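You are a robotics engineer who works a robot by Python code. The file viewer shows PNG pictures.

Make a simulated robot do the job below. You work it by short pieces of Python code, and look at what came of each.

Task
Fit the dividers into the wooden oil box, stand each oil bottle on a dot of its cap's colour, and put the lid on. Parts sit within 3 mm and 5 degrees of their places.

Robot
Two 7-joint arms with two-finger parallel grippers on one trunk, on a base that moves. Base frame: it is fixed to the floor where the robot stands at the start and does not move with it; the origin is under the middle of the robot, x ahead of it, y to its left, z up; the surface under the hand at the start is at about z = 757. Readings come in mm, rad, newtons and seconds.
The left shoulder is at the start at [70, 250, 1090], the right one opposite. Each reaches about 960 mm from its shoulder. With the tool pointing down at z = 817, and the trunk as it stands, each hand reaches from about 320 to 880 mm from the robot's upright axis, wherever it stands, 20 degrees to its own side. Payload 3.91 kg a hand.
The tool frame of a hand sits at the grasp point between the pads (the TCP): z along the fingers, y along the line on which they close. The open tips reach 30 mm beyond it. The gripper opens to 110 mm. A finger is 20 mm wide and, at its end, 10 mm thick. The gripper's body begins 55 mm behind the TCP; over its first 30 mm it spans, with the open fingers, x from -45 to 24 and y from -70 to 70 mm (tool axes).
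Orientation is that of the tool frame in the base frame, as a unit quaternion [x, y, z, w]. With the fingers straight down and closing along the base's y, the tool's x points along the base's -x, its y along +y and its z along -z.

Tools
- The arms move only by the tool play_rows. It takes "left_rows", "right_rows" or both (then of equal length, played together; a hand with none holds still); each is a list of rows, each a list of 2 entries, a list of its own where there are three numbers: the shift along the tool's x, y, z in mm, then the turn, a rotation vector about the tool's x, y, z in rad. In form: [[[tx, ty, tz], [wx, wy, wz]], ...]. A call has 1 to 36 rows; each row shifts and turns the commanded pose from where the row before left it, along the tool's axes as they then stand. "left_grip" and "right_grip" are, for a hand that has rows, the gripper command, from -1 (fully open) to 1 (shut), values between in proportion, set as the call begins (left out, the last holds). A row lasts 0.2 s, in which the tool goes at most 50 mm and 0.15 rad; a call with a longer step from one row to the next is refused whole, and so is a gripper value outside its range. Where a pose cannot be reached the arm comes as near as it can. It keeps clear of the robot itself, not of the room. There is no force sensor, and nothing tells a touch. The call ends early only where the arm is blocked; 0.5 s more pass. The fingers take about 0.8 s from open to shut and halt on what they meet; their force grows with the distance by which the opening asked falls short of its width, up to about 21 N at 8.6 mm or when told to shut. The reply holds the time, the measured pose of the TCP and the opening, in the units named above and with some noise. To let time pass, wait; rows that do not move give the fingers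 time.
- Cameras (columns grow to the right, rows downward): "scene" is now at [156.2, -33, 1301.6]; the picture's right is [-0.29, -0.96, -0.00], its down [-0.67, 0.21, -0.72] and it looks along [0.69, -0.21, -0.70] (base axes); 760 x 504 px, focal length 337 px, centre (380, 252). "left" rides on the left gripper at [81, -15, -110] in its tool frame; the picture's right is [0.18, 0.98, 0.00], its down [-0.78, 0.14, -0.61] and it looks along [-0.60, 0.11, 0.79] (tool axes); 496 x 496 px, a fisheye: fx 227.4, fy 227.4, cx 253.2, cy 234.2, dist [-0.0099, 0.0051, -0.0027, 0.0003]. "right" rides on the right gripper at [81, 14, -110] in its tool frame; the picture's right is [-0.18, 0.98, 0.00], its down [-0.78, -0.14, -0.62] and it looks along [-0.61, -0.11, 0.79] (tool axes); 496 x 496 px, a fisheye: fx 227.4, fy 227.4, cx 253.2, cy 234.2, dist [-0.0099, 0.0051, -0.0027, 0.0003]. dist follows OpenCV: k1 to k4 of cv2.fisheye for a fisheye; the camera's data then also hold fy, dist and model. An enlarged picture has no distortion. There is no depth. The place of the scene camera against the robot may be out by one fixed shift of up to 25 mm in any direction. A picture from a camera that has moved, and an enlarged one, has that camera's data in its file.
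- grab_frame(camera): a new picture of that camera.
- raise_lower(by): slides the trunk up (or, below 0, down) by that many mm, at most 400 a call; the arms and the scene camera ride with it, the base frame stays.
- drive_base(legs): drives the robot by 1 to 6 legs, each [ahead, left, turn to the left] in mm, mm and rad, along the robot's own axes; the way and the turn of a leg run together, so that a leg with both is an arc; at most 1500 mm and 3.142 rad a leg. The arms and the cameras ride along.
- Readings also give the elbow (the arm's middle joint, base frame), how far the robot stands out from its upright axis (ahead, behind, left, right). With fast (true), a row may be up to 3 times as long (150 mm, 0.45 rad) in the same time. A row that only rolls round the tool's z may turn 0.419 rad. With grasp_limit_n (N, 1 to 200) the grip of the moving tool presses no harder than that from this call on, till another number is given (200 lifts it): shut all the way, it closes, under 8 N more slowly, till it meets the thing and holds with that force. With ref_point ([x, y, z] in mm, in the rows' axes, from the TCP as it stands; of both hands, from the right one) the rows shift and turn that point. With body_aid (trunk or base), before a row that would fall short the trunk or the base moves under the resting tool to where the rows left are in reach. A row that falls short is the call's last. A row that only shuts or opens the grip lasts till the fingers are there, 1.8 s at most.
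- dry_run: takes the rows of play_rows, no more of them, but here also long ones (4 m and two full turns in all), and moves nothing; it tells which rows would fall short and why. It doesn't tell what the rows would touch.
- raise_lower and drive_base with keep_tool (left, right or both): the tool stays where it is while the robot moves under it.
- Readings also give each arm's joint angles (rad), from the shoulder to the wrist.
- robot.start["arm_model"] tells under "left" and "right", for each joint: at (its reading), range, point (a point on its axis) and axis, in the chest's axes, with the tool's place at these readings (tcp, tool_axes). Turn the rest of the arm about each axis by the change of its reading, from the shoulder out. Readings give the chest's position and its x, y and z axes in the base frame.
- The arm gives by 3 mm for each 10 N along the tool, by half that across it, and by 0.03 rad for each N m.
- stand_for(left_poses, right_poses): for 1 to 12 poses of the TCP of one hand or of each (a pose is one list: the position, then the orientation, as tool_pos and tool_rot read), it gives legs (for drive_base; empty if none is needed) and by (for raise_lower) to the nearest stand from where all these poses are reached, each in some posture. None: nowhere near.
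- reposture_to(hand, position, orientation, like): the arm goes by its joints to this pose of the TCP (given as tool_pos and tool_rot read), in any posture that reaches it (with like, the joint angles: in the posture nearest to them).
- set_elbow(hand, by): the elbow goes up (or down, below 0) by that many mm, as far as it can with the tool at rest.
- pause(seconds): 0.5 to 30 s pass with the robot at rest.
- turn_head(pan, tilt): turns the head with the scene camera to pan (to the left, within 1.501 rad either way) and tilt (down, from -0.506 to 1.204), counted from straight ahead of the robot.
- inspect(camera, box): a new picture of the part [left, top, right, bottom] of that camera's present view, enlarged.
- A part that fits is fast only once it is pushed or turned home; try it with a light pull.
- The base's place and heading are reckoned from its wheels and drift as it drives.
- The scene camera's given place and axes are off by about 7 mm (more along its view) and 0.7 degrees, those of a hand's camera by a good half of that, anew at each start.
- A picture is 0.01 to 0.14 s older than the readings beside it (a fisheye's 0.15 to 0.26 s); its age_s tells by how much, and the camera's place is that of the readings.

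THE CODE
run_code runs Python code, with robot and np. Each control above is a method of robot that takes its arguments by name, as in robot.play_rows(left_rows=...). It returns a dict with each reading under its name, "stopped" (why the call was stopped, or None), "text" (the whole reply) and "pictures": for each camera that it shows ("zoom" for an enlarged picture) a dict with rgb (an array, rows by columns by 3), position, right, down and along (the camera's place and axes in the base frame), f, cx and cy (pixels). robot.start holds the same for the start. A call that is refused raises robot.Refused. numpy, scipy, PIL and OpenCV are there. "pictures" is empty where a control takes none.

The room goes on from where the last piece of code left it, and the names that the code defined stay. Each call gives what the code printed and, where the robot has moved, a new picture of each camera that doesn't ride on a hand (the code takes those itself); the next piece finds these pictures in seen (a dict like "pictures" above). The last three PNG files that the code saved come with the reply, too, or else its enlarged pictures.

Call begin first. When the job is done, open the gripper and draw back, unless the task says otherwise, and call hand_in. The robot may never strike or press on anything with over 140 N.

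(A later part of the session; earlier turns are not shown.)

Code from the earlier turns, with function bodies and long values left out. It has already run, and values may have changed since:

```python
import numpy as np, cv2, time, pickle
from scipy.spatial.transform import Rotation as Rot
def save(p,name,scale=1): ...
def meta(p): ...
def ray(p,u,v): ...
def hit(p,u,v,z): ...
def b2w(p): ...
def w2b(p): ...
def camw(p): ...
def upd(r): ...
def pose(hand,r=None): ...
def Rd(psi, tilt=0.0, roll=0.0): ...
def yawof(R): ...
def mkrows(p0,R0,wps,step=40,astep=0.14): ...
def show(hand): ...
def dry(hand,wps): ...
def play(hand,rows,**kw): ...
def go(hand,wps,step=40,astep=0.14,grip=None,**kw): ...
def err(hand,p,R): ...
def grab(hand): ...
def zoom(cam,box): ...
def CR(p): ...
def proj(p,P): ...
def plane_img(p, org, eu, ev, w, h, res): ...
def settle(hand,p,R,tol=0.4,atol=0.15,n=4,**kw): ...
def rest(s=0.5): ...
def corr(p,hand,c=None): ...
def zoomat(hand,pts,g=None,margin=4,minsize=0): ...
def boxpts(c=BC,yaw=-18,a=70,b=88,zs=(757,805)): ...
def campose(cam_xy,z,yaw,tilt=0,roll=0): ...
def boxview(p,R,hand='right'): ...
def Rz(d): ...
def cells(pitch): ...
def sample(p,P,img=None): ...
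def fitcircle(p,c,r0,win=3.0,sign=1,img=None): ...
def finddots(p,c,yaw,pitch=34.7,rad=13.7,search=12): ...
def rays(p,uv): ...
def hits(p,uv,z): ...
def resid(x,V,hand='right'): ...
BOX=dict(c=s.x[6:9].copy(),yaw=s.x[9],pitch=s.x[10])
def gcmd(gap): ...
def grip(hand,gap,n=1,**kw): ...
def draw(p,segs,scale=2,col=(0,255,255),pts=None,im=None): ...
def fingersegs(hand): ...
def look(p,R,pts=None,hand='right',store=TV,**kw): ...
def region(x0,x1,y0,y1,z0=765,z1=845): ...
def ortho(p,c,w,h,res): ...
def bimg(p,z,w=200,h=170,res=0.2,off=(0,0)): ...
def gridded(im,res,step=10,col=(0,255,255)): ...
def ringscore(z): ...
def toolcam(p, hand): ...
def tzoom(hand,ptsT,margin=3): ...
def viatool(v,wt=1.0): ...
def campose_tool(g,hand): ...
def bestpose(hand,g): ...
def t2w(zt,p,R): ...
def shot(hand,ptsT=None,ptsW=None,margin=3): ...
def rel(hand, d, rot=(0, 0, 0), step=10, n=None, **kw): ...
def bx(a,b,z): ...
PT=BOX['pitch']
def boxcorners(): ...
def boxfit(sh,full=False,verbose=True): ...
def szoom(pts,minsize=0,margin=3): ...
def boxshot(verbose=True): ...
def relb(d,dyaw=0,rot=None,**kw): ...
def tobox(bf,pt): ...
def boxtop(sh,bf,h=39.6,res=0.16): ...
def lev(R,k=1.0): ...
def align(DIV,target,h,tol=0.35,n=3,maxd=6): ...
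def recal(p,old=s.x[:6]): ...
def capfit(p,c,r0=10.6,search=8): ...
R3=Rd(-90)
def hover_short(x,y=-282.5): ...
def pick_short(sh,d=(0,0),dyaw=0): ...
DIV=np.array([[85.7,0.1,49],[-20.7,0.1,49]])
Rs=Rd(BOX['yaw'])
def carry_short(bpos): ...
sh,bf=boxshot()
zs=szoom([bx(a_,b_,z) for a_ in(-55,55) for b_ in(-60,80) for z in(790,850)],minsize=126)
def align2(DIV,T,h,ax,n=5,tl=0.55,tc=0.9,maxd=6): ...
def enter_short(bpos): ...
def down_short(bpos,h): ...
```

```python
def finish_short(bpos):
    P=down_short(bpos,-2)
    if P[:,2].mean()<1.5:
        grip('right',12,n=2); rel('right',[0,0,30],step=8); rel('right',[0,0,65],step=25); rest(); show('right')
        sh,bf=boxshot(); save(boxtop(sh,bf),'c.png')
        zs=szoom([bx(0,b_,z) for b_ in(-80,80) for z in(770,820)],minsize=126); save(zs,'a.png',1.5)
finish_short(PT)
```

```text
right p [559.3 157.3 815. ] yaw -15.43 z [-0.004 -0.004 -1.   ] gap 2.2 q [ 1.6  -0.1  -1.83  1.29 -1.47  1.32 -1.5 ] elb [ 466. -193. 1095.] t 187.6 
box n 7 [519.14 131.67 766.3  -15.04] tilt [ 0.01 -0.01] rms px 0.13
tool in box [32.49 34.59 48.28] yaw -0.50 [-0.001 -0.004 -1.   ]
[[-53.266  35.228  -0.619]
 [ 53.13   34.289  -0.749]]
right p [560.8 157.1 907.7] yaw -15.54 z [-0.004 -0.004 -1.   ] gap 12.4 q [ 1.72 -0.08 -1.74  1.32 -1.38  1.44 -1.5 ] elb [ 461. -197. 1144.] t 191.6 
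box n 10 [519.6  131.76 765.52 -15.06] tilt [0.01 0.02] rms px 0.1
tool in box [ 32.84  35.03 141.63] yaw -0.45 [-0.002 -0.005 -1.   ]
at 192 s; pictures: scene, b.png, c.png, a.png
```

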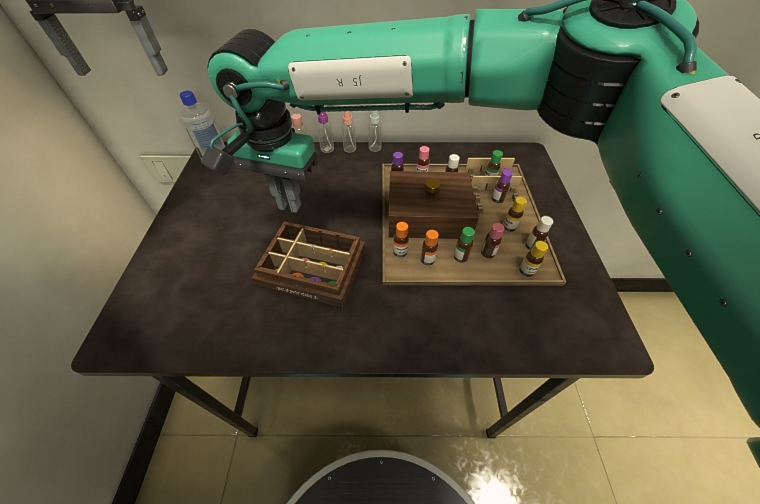

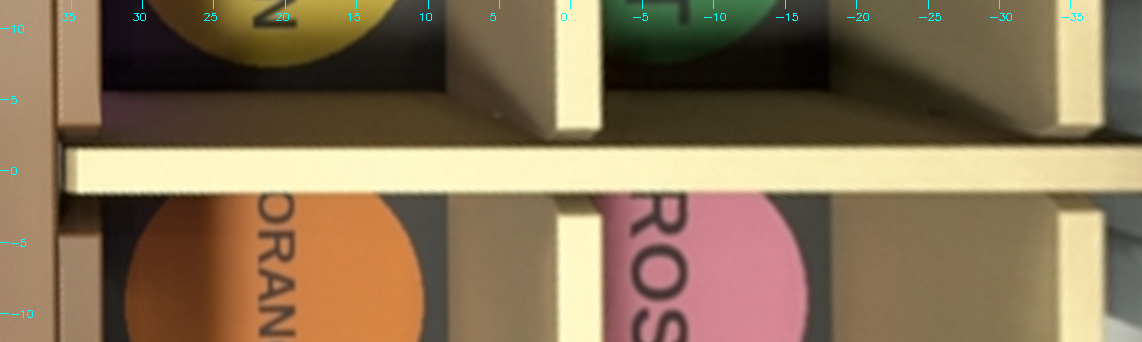

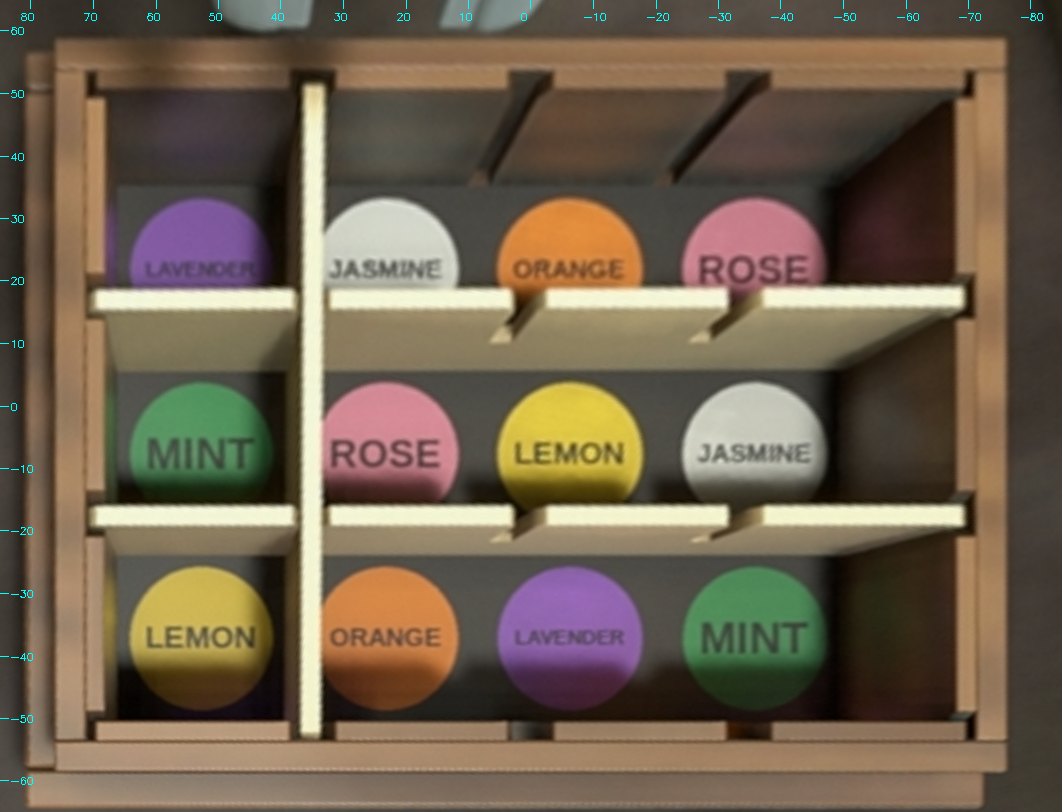

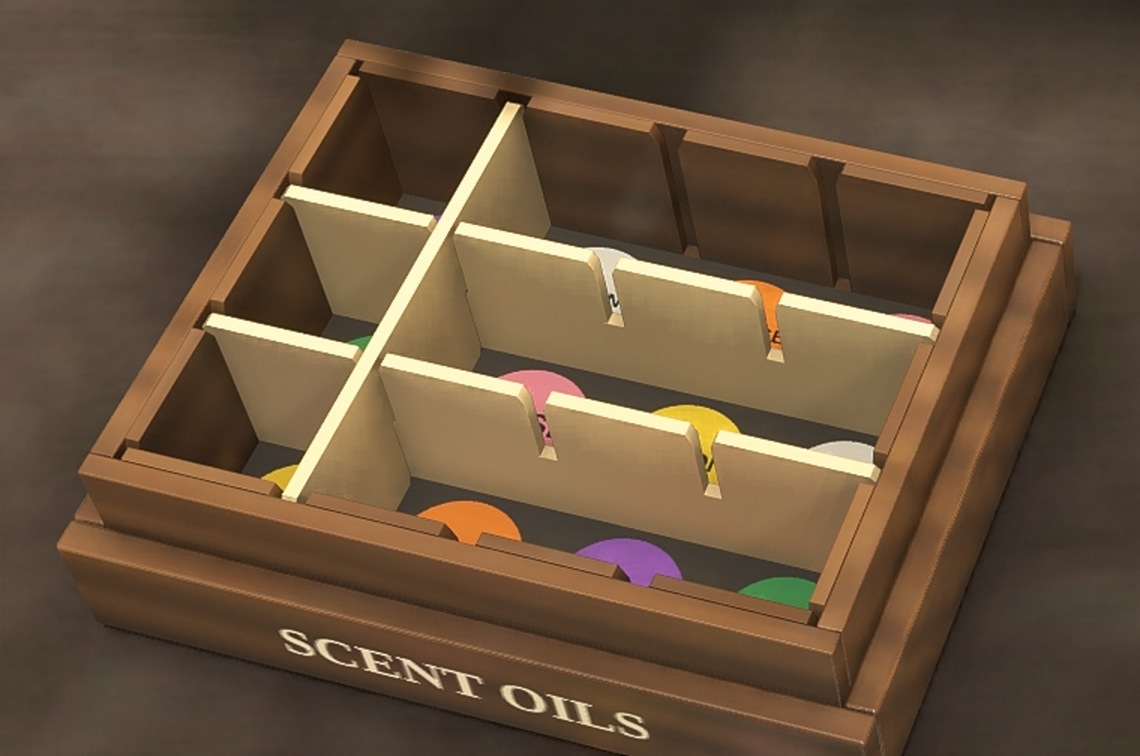

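```python
BOX['yaw']=-15.05; BOX['c'][:2]=[519.3,131.8]; Rs=Rd(BOX['yaw'])
go('right',[([620,-100,925],Rd(-55)),([732,-283,910],R3)],astep=0.149)
sh=hover_short(732.0,-283)
```

```text
right p [ 734.1 -285.3  852.2] yaw -90.05 z [ 0.001  0.002 -1.   ] gap 13.7 q [ 1.67  0.6  -1.88  1.18 -1.4   1.36 -1.02] elb [ 408. -462. 1115.] t 197.5 
[ 733.801 -285.472  851.625] -89.96979190945179 [ 0.002  0.001 -1.   ]
at 198 s; pictures: scene, b.png
```

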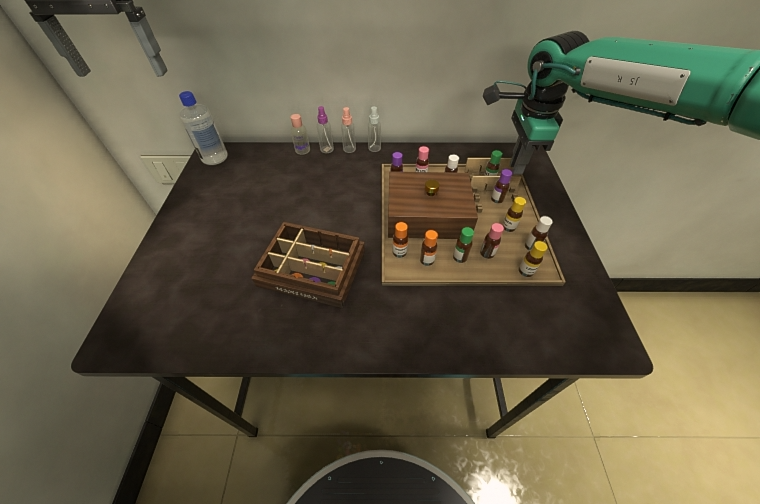

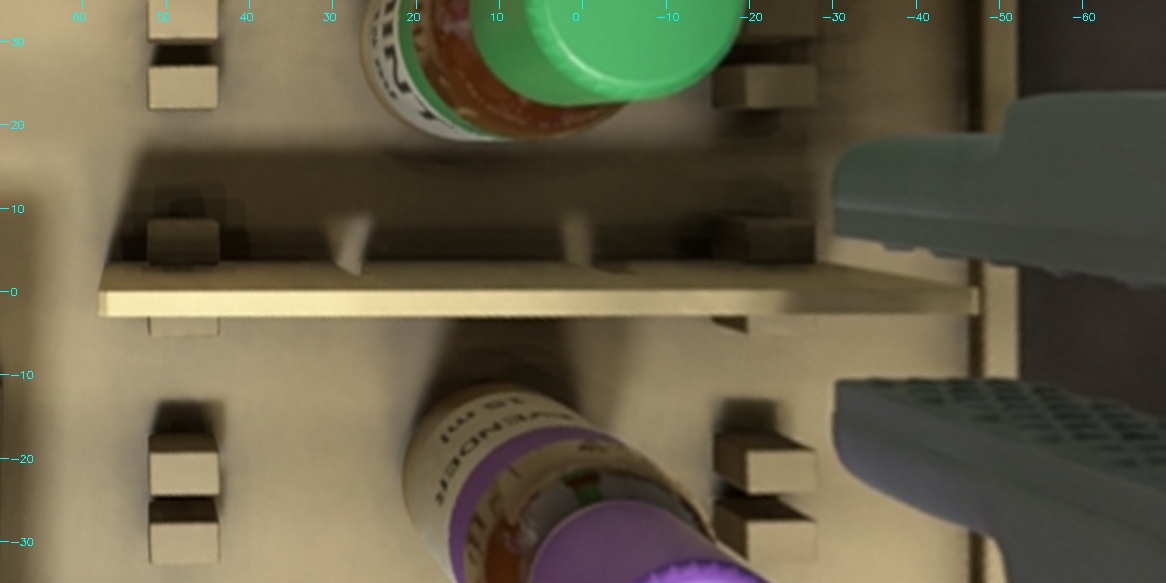

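```python
b=pick_short(sh,(-1.2,1.0),0.0)
```

```text
right p [ 732.7 -284.5  814.2] yaw -90.05 z [ 0.001  0.002 -1.   ] gap 13.7 q [ 1.61  0.59 -1.89  1.17 -1.42  1.31 -1.02] elb [ 410. -456. 1098.] t 199.0 
right p [ 733.  -284.3  814. ] yaw -90.05 z [ 0.001  0.002 -1.   ] gap 2.2 q [ 1.61  0.59 -1.89  1.17 -1.42  1.31 -1.02] elb [ 413. -459. 1099.] t 199.8 
right p [ 731.1 -285.1  918.7] yaw -90.05 z [ 0.001  0.002 -1.   ] gap 2.2 q [ 1.76  0.61 -1.86  1.19 -1.36  1.46 -1.02] elb [ 405. -463. 1148.] t 203.3
at 203 s; pictures: scene, b.png
```

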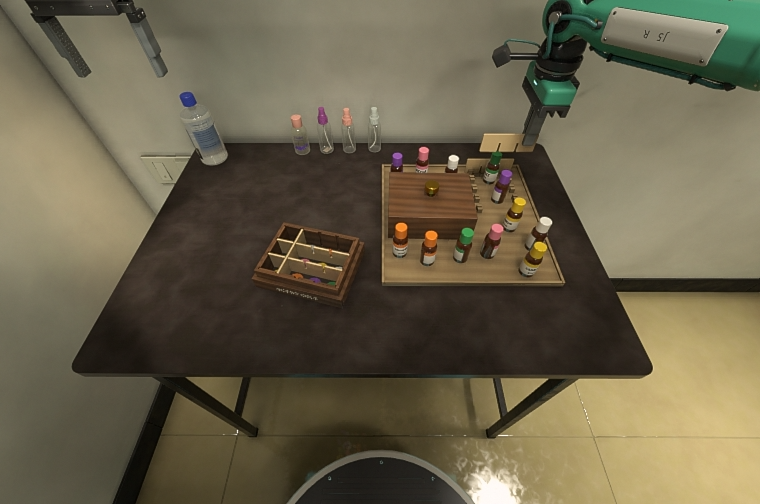

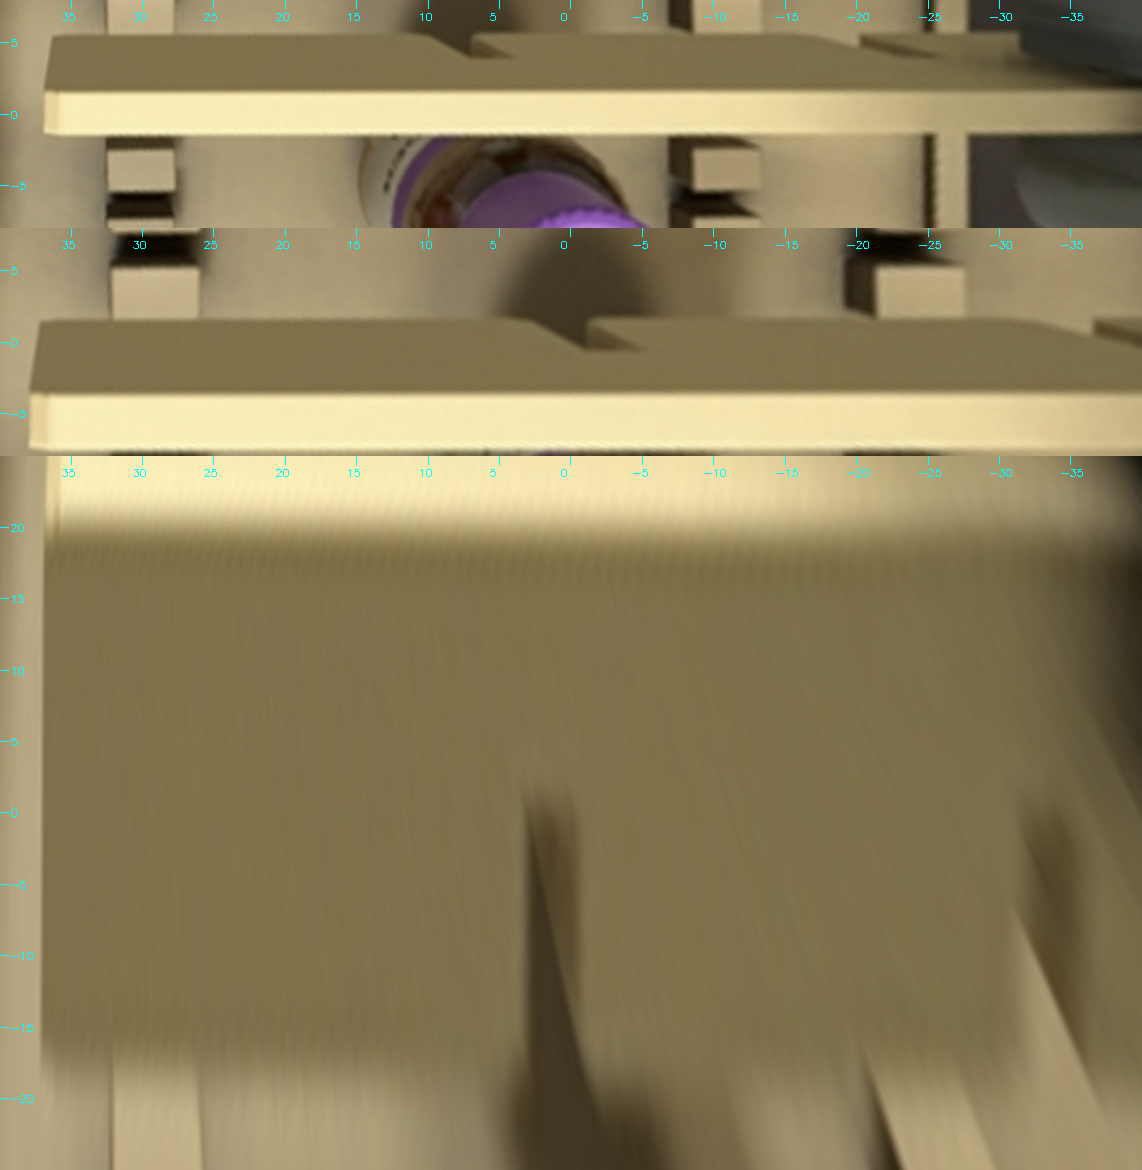

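```python
DIV=np.array([[87.0,0.15,48.5],[-19.4,0.15,48.5]])
def carry_short(bpos):
    a_=DIV[0,0]-53.2
    go('right',[([620,-100,922],Rd(-55)),(bx(a_,bpos,910),Rs),(bx(a_,bpos,870),Rs,13)],step=35,astep=0.12); rest(); show('right')
carry_short(0); enter_short(0)
```

```text
right p [554.5 124.6 871.1] yaw -15.33 z [-0.     0.002 -1.   ] gap 2.2 q [ 1.68  0.01 -1.77  1.43 -1.44  1.39 -1.48] elb [ 467. -232. 1127.] t 208.4 
box [519.1 132.  765.6] -15.09 err [[2.3, 1.41], [2.3, 1.05]] h [57.1 57.1] tz [-0.     0.001 -1.   ]
box [519.  131.6 765.3] -15.11 err [[0.41, 0.5], [0.41, 0.12]] h [43.9 43.8] tz [-0.001  0.001 -1.   ]
right p [552.7 123.1 846.9] yaw -15.33 z [-0.     0.002 -1.   ] gap 2.2 q [ 1.65  0.   -1.81  1.43 -1.46  1.34 -1.47] elb [ 470. -230. 1119.] t 212.2 
box n 6 [519.69 132.01 766.1  -15.08] tilt [0.01 0.  ] rms px 0.08
tool in box [33.88  0.26 80.24] yaw -0.22 [-0. -0. -1.]
[[-53.137   0.712  31.767]
 [ 53.262   0.312  31.734]]
at 212 s; pictures: scene, b.png, a.png
```

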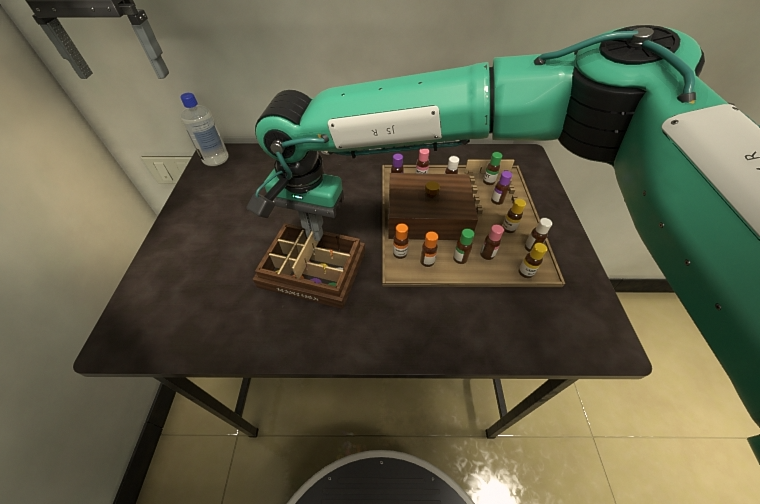

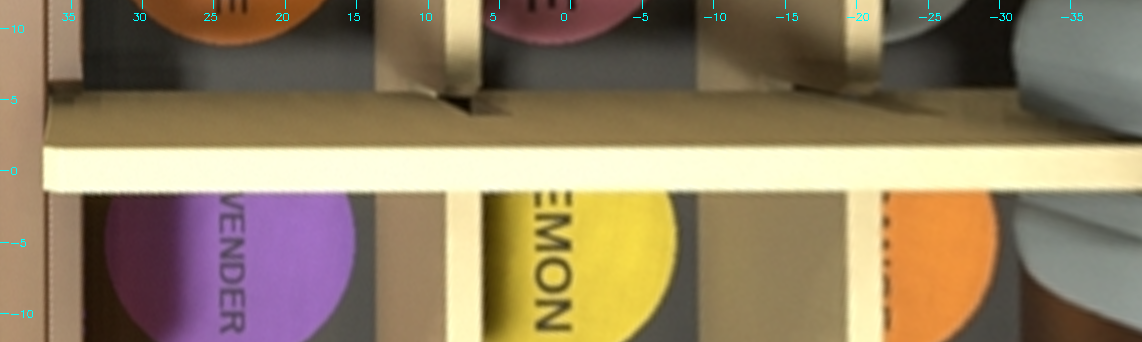

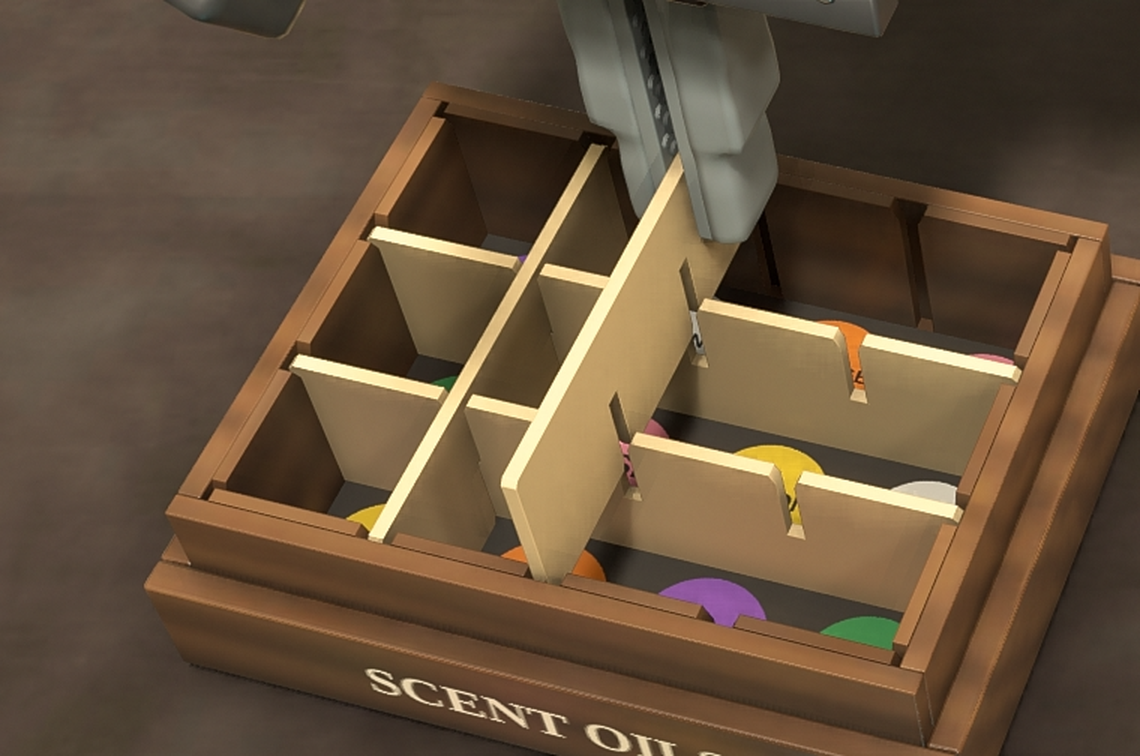

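```python
P=down_short(0,12)
```

```text
right p [551.3 122.6 825.6] yaw -15.33 z [ 0.002  0.002 -1.   ] gap 2.2 q [ 1.62 -0.   -1.83  1.42 -1.49  1.32 -1.47] elb [ 466. -232. 1108.] t 214.7 
box n 6 [518.9  131.28 765.69 -15.  ] tilt [0.01 0.  ] rms px 0.04
tool in box [33.51 -0.01 59.42] yaw -0.30 [ 0.001  0.    -1.   ]
[[-53.449   0.61   10.855]
 [ 52.949   0.054  10.933]]
at 215 s; pictures: scene, b.png, a.png
```

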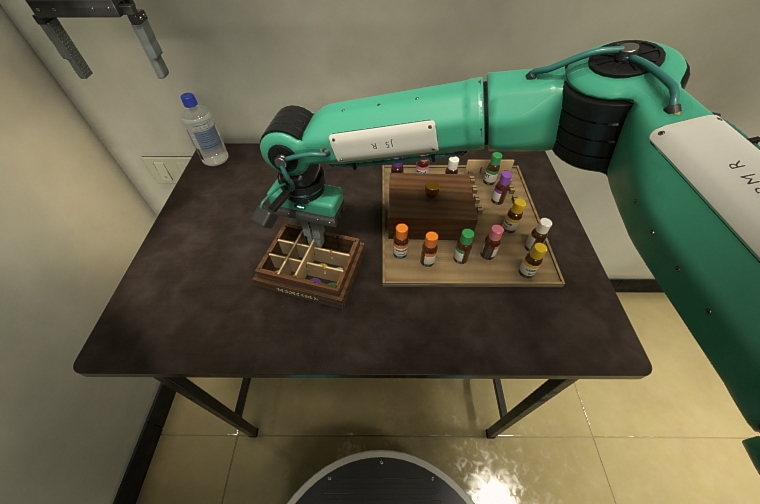

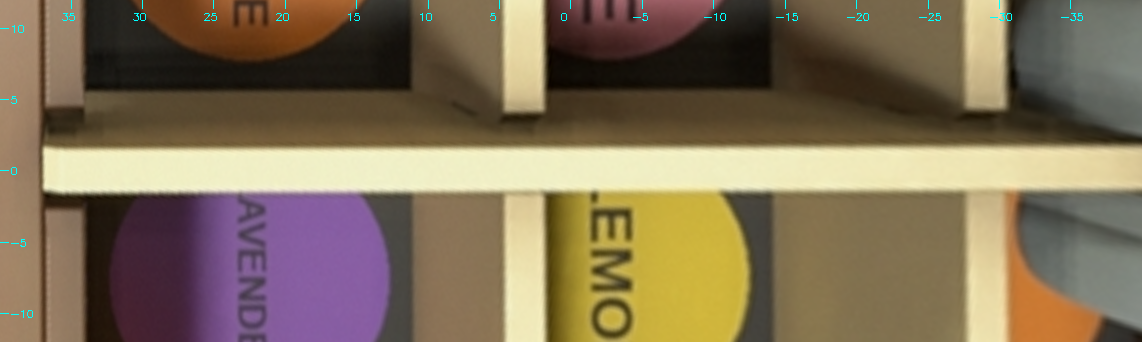

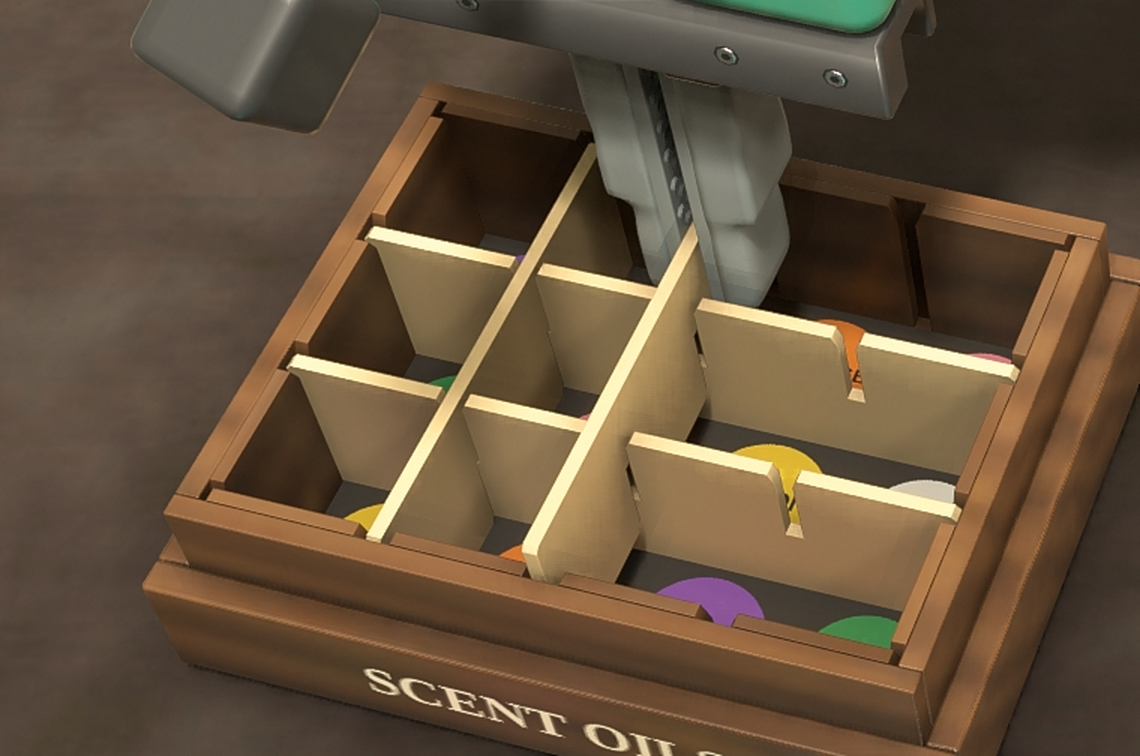

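```python
finish_short(0)
print(dry('right',[([620,-100,925],Rd(-55)),([795.7,-283,910],R3),([795.7,-283,815],R3),([795.7,-283,925],R3)]))
```

```text
right p [552.1 123.6 815. ] yaw -15.33 z [ 0.002  0.    -1.   ] gap 2.2 q [ 1.6  -0.   -1.84  1.41 -1.5   1.31 -1.47] elb [ 469. -230. 1101.] t 216.6 
box n 6 [519.9  132.18 766.19 -15.04] tilt [-0. -0.] rms px 0.05
tool in box [33.53 -0.03 48.66] yaw -0.34 [ 0.002  0.001 -1.   ]
[[-53.373   0.697  -0.01 ]
 [ 53.025   0.063   0.204]]
right p [549.8 123.3 906.7] yaw -15.33 z [ 0.  0. -1.] gap 12.2 q [ 1.72  0.02 -1.74  1.45 -1.4   1.42 -1.47] elb [ 462. -237. 1147.] t 220.3 
box n 9 [518.35 132.23 765.36 -14.98] tilt [0.   0.01] rms px 0.06
tool in box [ 33.26  -0.93 141.15] yaw -0.32 [ 0.001 -0.001 -1.   ]
every row is in reach
at 220 s; pictures: scene, b.png, c.png, a.png
```

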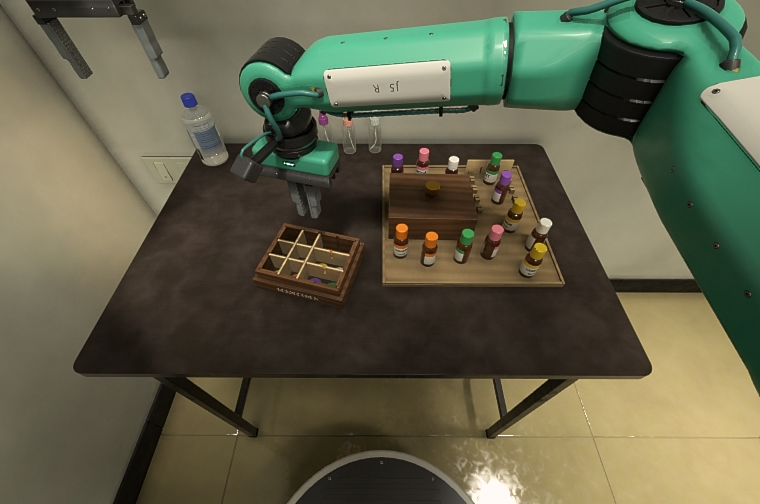

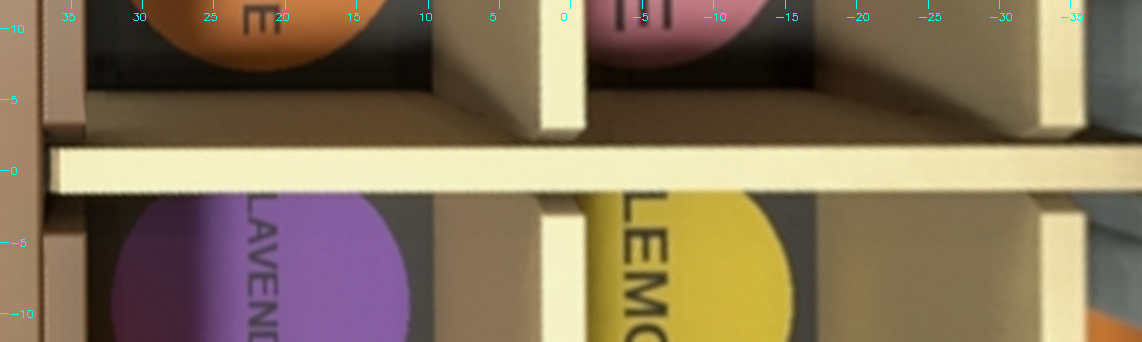

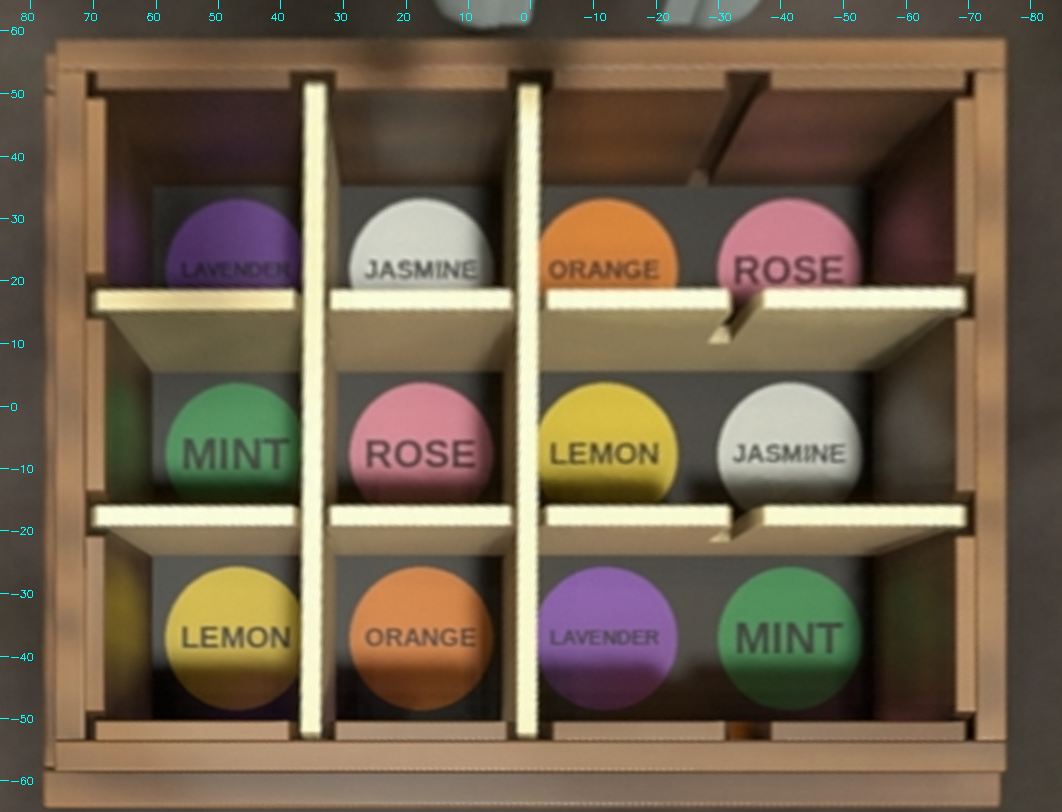

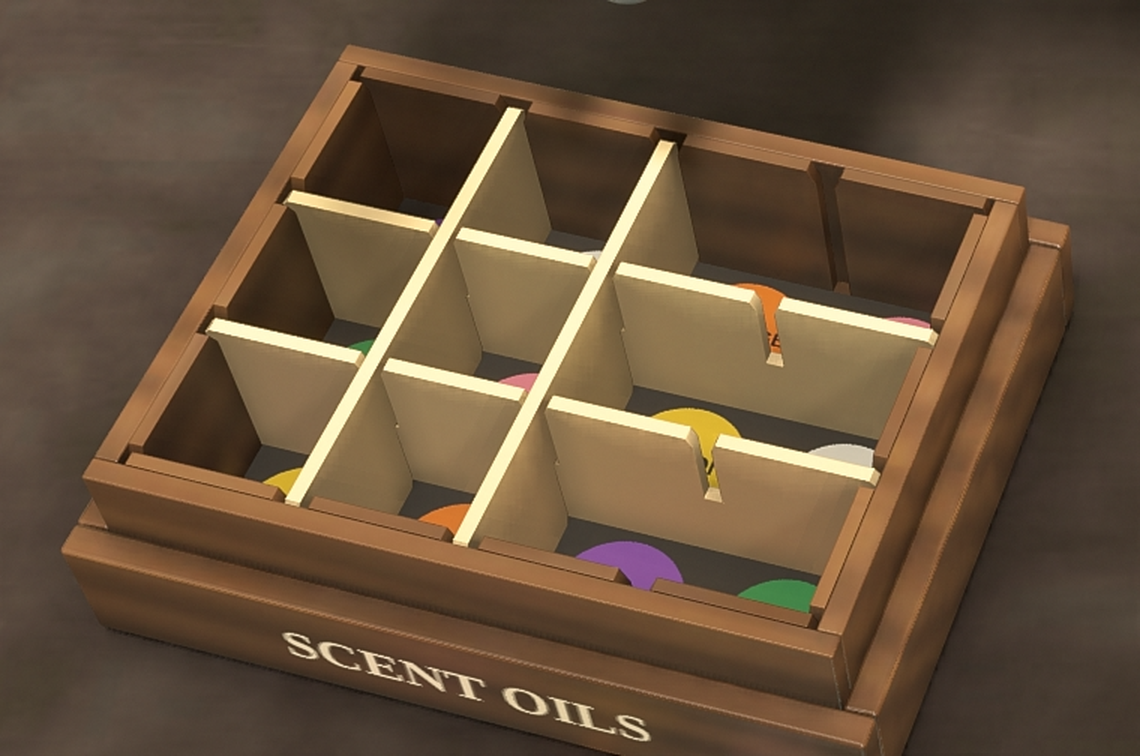

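```python
go('right',[([640,-100,925],Rd(-55)),([795.7,-283,910],R3)],astep=0.149)
sh=hover_short(795.7,-283)
```

```text
right p [ 795.5 -281.4  850.8] yaw -89.79 z [-0.003 -0.005 -1.   ] gap 14.6 q [ 1.6   0.42 -1.83  0.8  -1.38  1.42 -1.21] elb [ 441. -394. 1097.] t 226.2 
[ 795.493 -282.065  850.554] -89.79300850936336 [-0.003 -0.004 -1.   ]
at 226 s; pictures: scene, b.png
```

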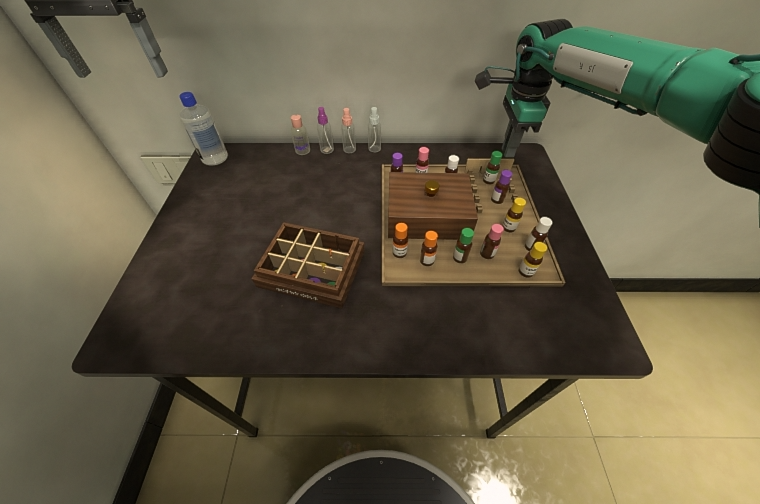

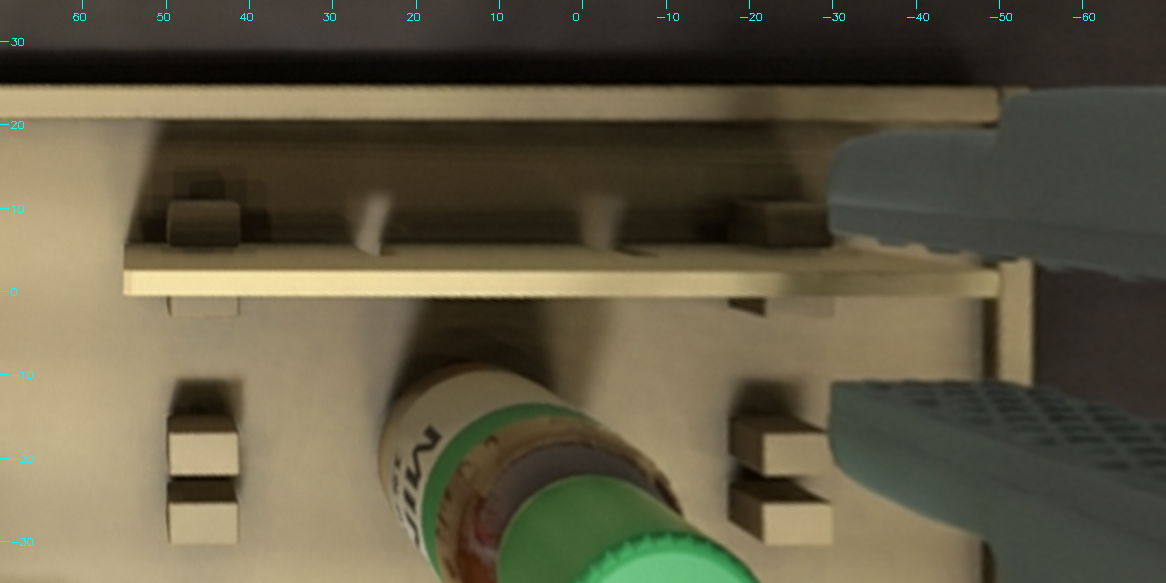

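```python
b=pick_short(sh,(1.0,-1.0),0.0)
```

```text
right p [ 796.3 -283.4  816.4] yaw -89.79 z [-0.005 -0.004 -1.   ] gap 14.6 q [ 1.55  0.4  -1.85  0.77 -1.38  1.36 -1.23] elb [ 442. -389. 1085.] t 227.6 
right p [ 795.9 -283.5  817.1] yaw -89.79 z [-0.005 -0.004 -1.   ] gap 2.2 q [ 1.55  0.4  -1.85  0.76 -1.38  1.36 -1.23] elb [ 444. -386. 1086.] t 228.3 
right p [ 796.6 -282.6  921.4] yaw -89.63 z [-0.006 -0.006 -1.   ] gap 2.2 q [ 1.69  0.42 -1.82  0.8  -1.36  1.51 -1.22] elb [ 439. -397. 1137.] t 231.6
at 232 s; pictures: scene, b.png
```

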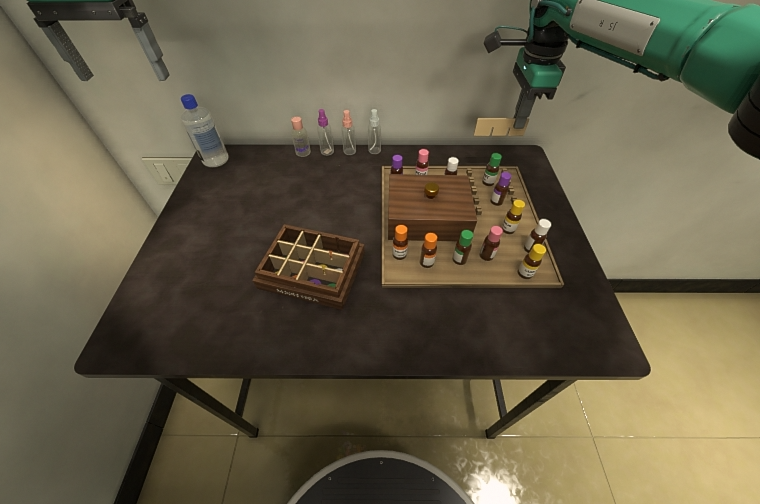

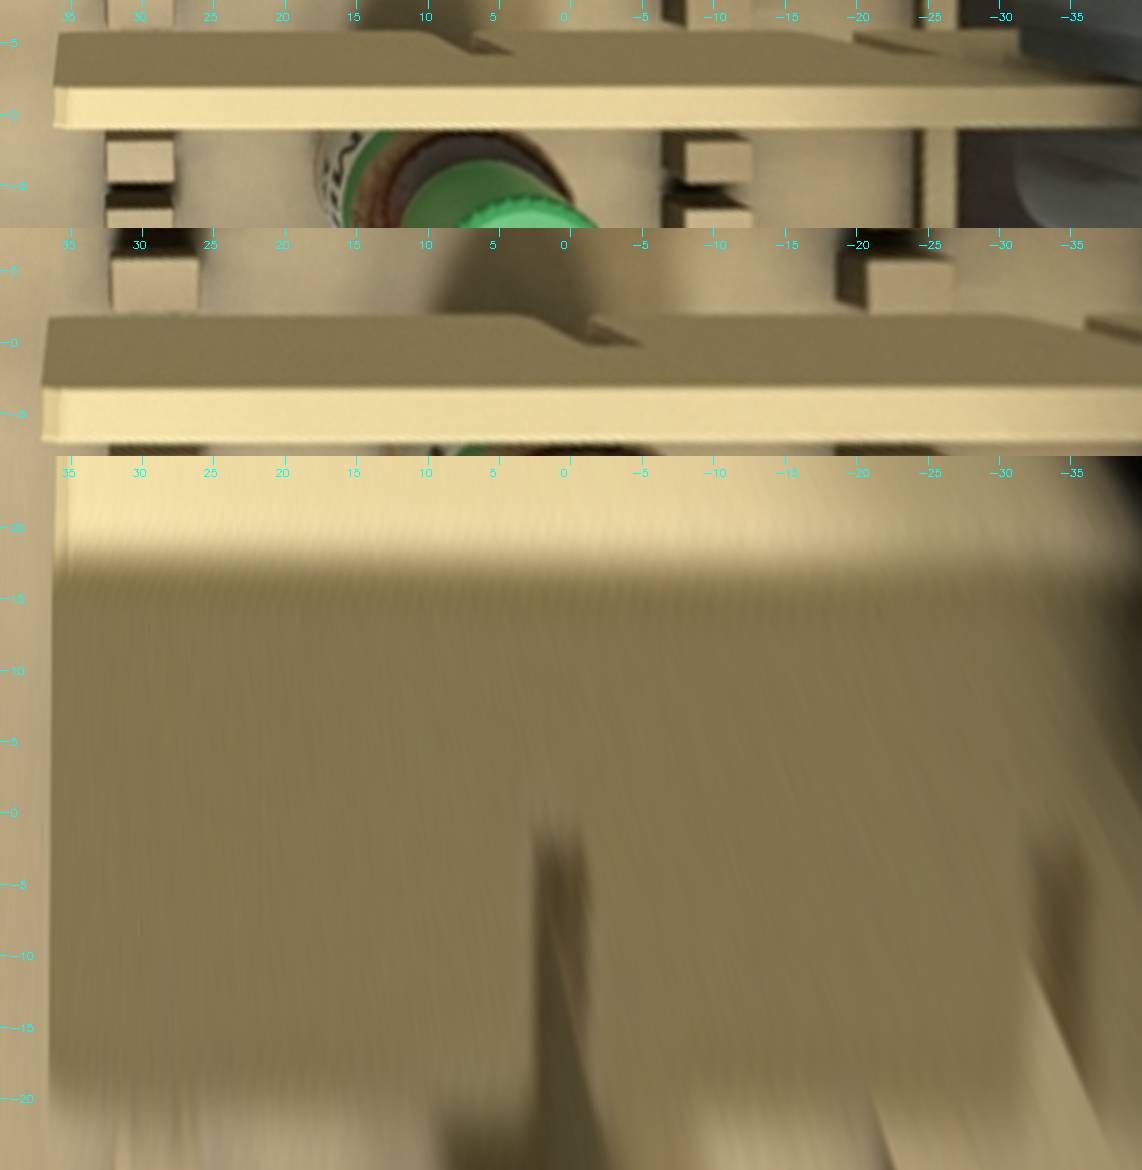

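```python
DIV=np.array([[86.5,0.15,51.0],[-19.9,0.15,51.4]])
go('right',[([720,-220,926],Rd(-80))])
def carry_short(bpos):
    a_=DIV[0,0]-53.2
    go('right',[([620,-100,925],Rd(-55)),(bx(a_,bpos,912),Rs),(bx(a_,bpos,872),Rs,13)],step=35,astep=0.12); rest(); show('right')
carry_short(-PT); enter_short(-PT)
```

```text
right p [541.2  90.  872.9] yaw -15.07 z [-0.002 -0.    -1.   ] gap 2.2 q [ 1.67  0.1  -1.75  1.56 -1.47  1.4  -1.44] elb [ 468. -272. 1124.] t 236.6 
box [519.8 133.5 765.4] -15.08 err [[-1.74, -1.63], [-1.74, -1.63]] h [56.4 55.7] tz [-0.002 -0.002 -1.   ]
box [519.8 132.6 765.2] -14.98 err [[0.27, -1.0], [0.27, -1.03]] h [43.6 42.9] tz [-0.004 -0.002 -1.   ]
box [518.7 132.5 765.1] -15.06 err [[-1.01, -0.3], [-1.01, -0.34]] h [43.5 42.8] tz [-0.003 -0.002 -1.   ]
box [519.7 131.9 765.4] -15.02 err [[0.52, -0.08], [0.52, -0.11]] h [43.5 42.8] tz [-0.003 -0.002 -1.   ]
right p [543.3  90.6 848.7] yaw -15.07 z [-0.002 -0.    -1.   ] gap 2.2 q [ 1.63  0.1  -1.77  1.54 -1.5   1.38 -1.45] elb [ 467. -269. 1107.] t 242.8 
box n 4 [519.13 132.62 765.75 -15.01] tilt [ 0. -0.] rms px 0.05
tool in box [ 33.89 -34.95  82.84] yaw -0.01 [-0.003 -0.003 -1.   ]
[[-52.745 -34.919  32.073]
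 [ 53.653 -34.935  31.381]]
at 243 s; pictures: scene, b.png, a.png
```

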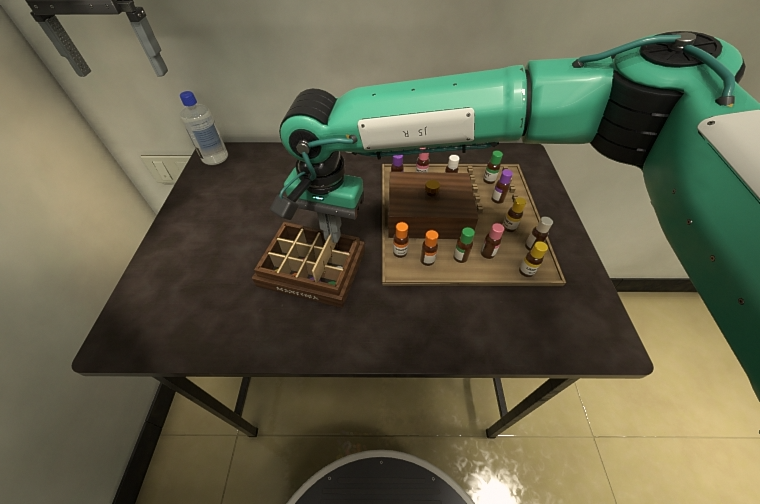

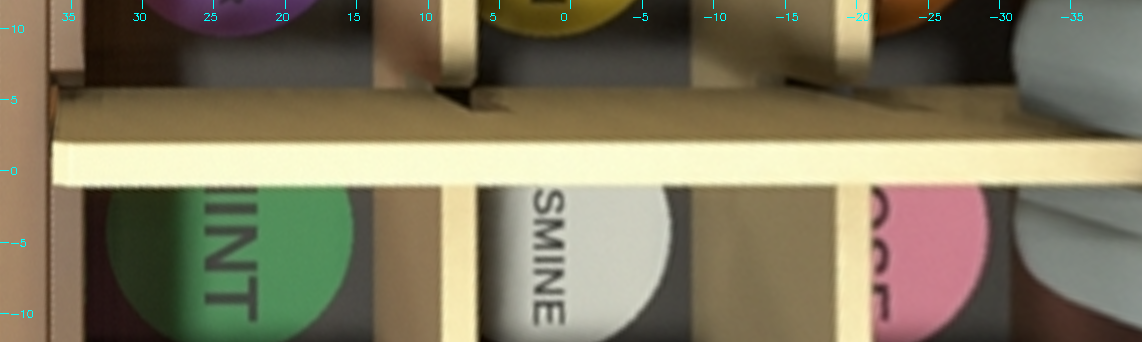

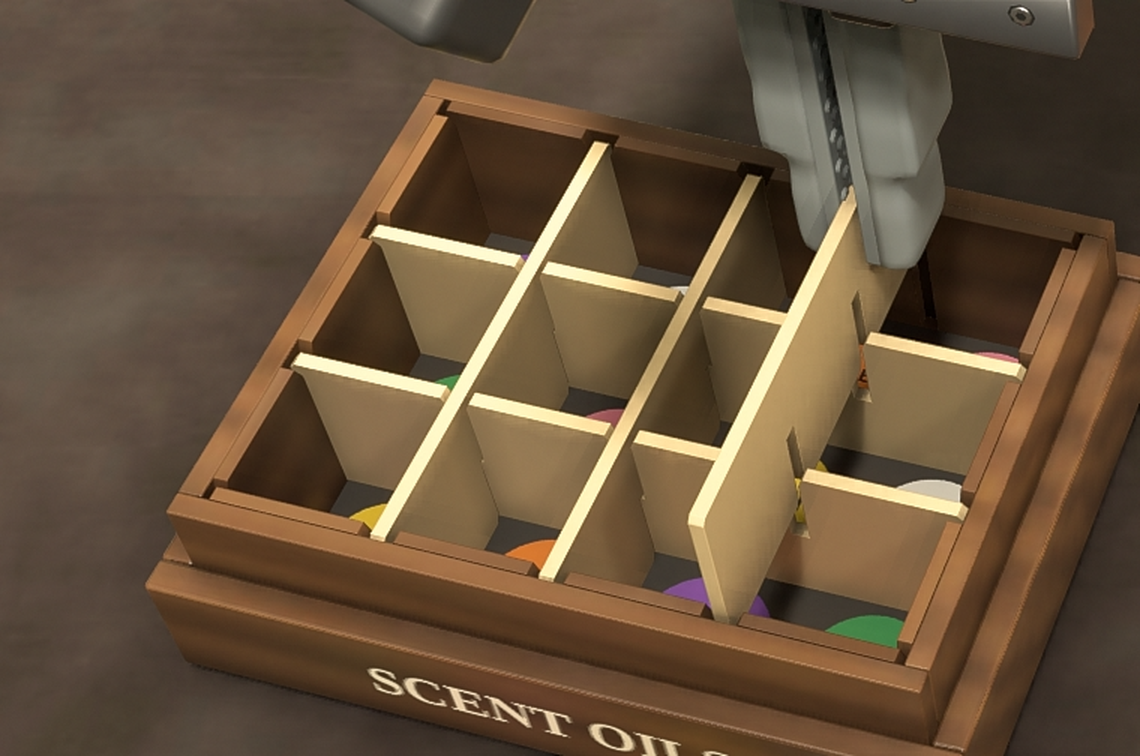

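```python
P=down_short(-PT,12)
```

```text
right p [542.3  90.7 829. ] yaw -15.07 z [-0.002 -0.    -1.   ] gap 2.2 q [ 1.61  0.09 -1.79  1.53 -1.53  1.35 -1.45] elb [ 469. -264. 1100.] t 245.3 
box n 4 [518.46 132.81 765.89 -14.89] tilt [-0.02 -0.  ] rms px 0.19
tool in box [ 34.   -34.51  62.52] yaw -0.12 [-0.003 -0.003 -1.   ]
[[-52.652 -34.308  11.78 ]
 [ 53.746 -34.529  11.063]]
at 245 s; pictures: scene, b.png, a.png
```

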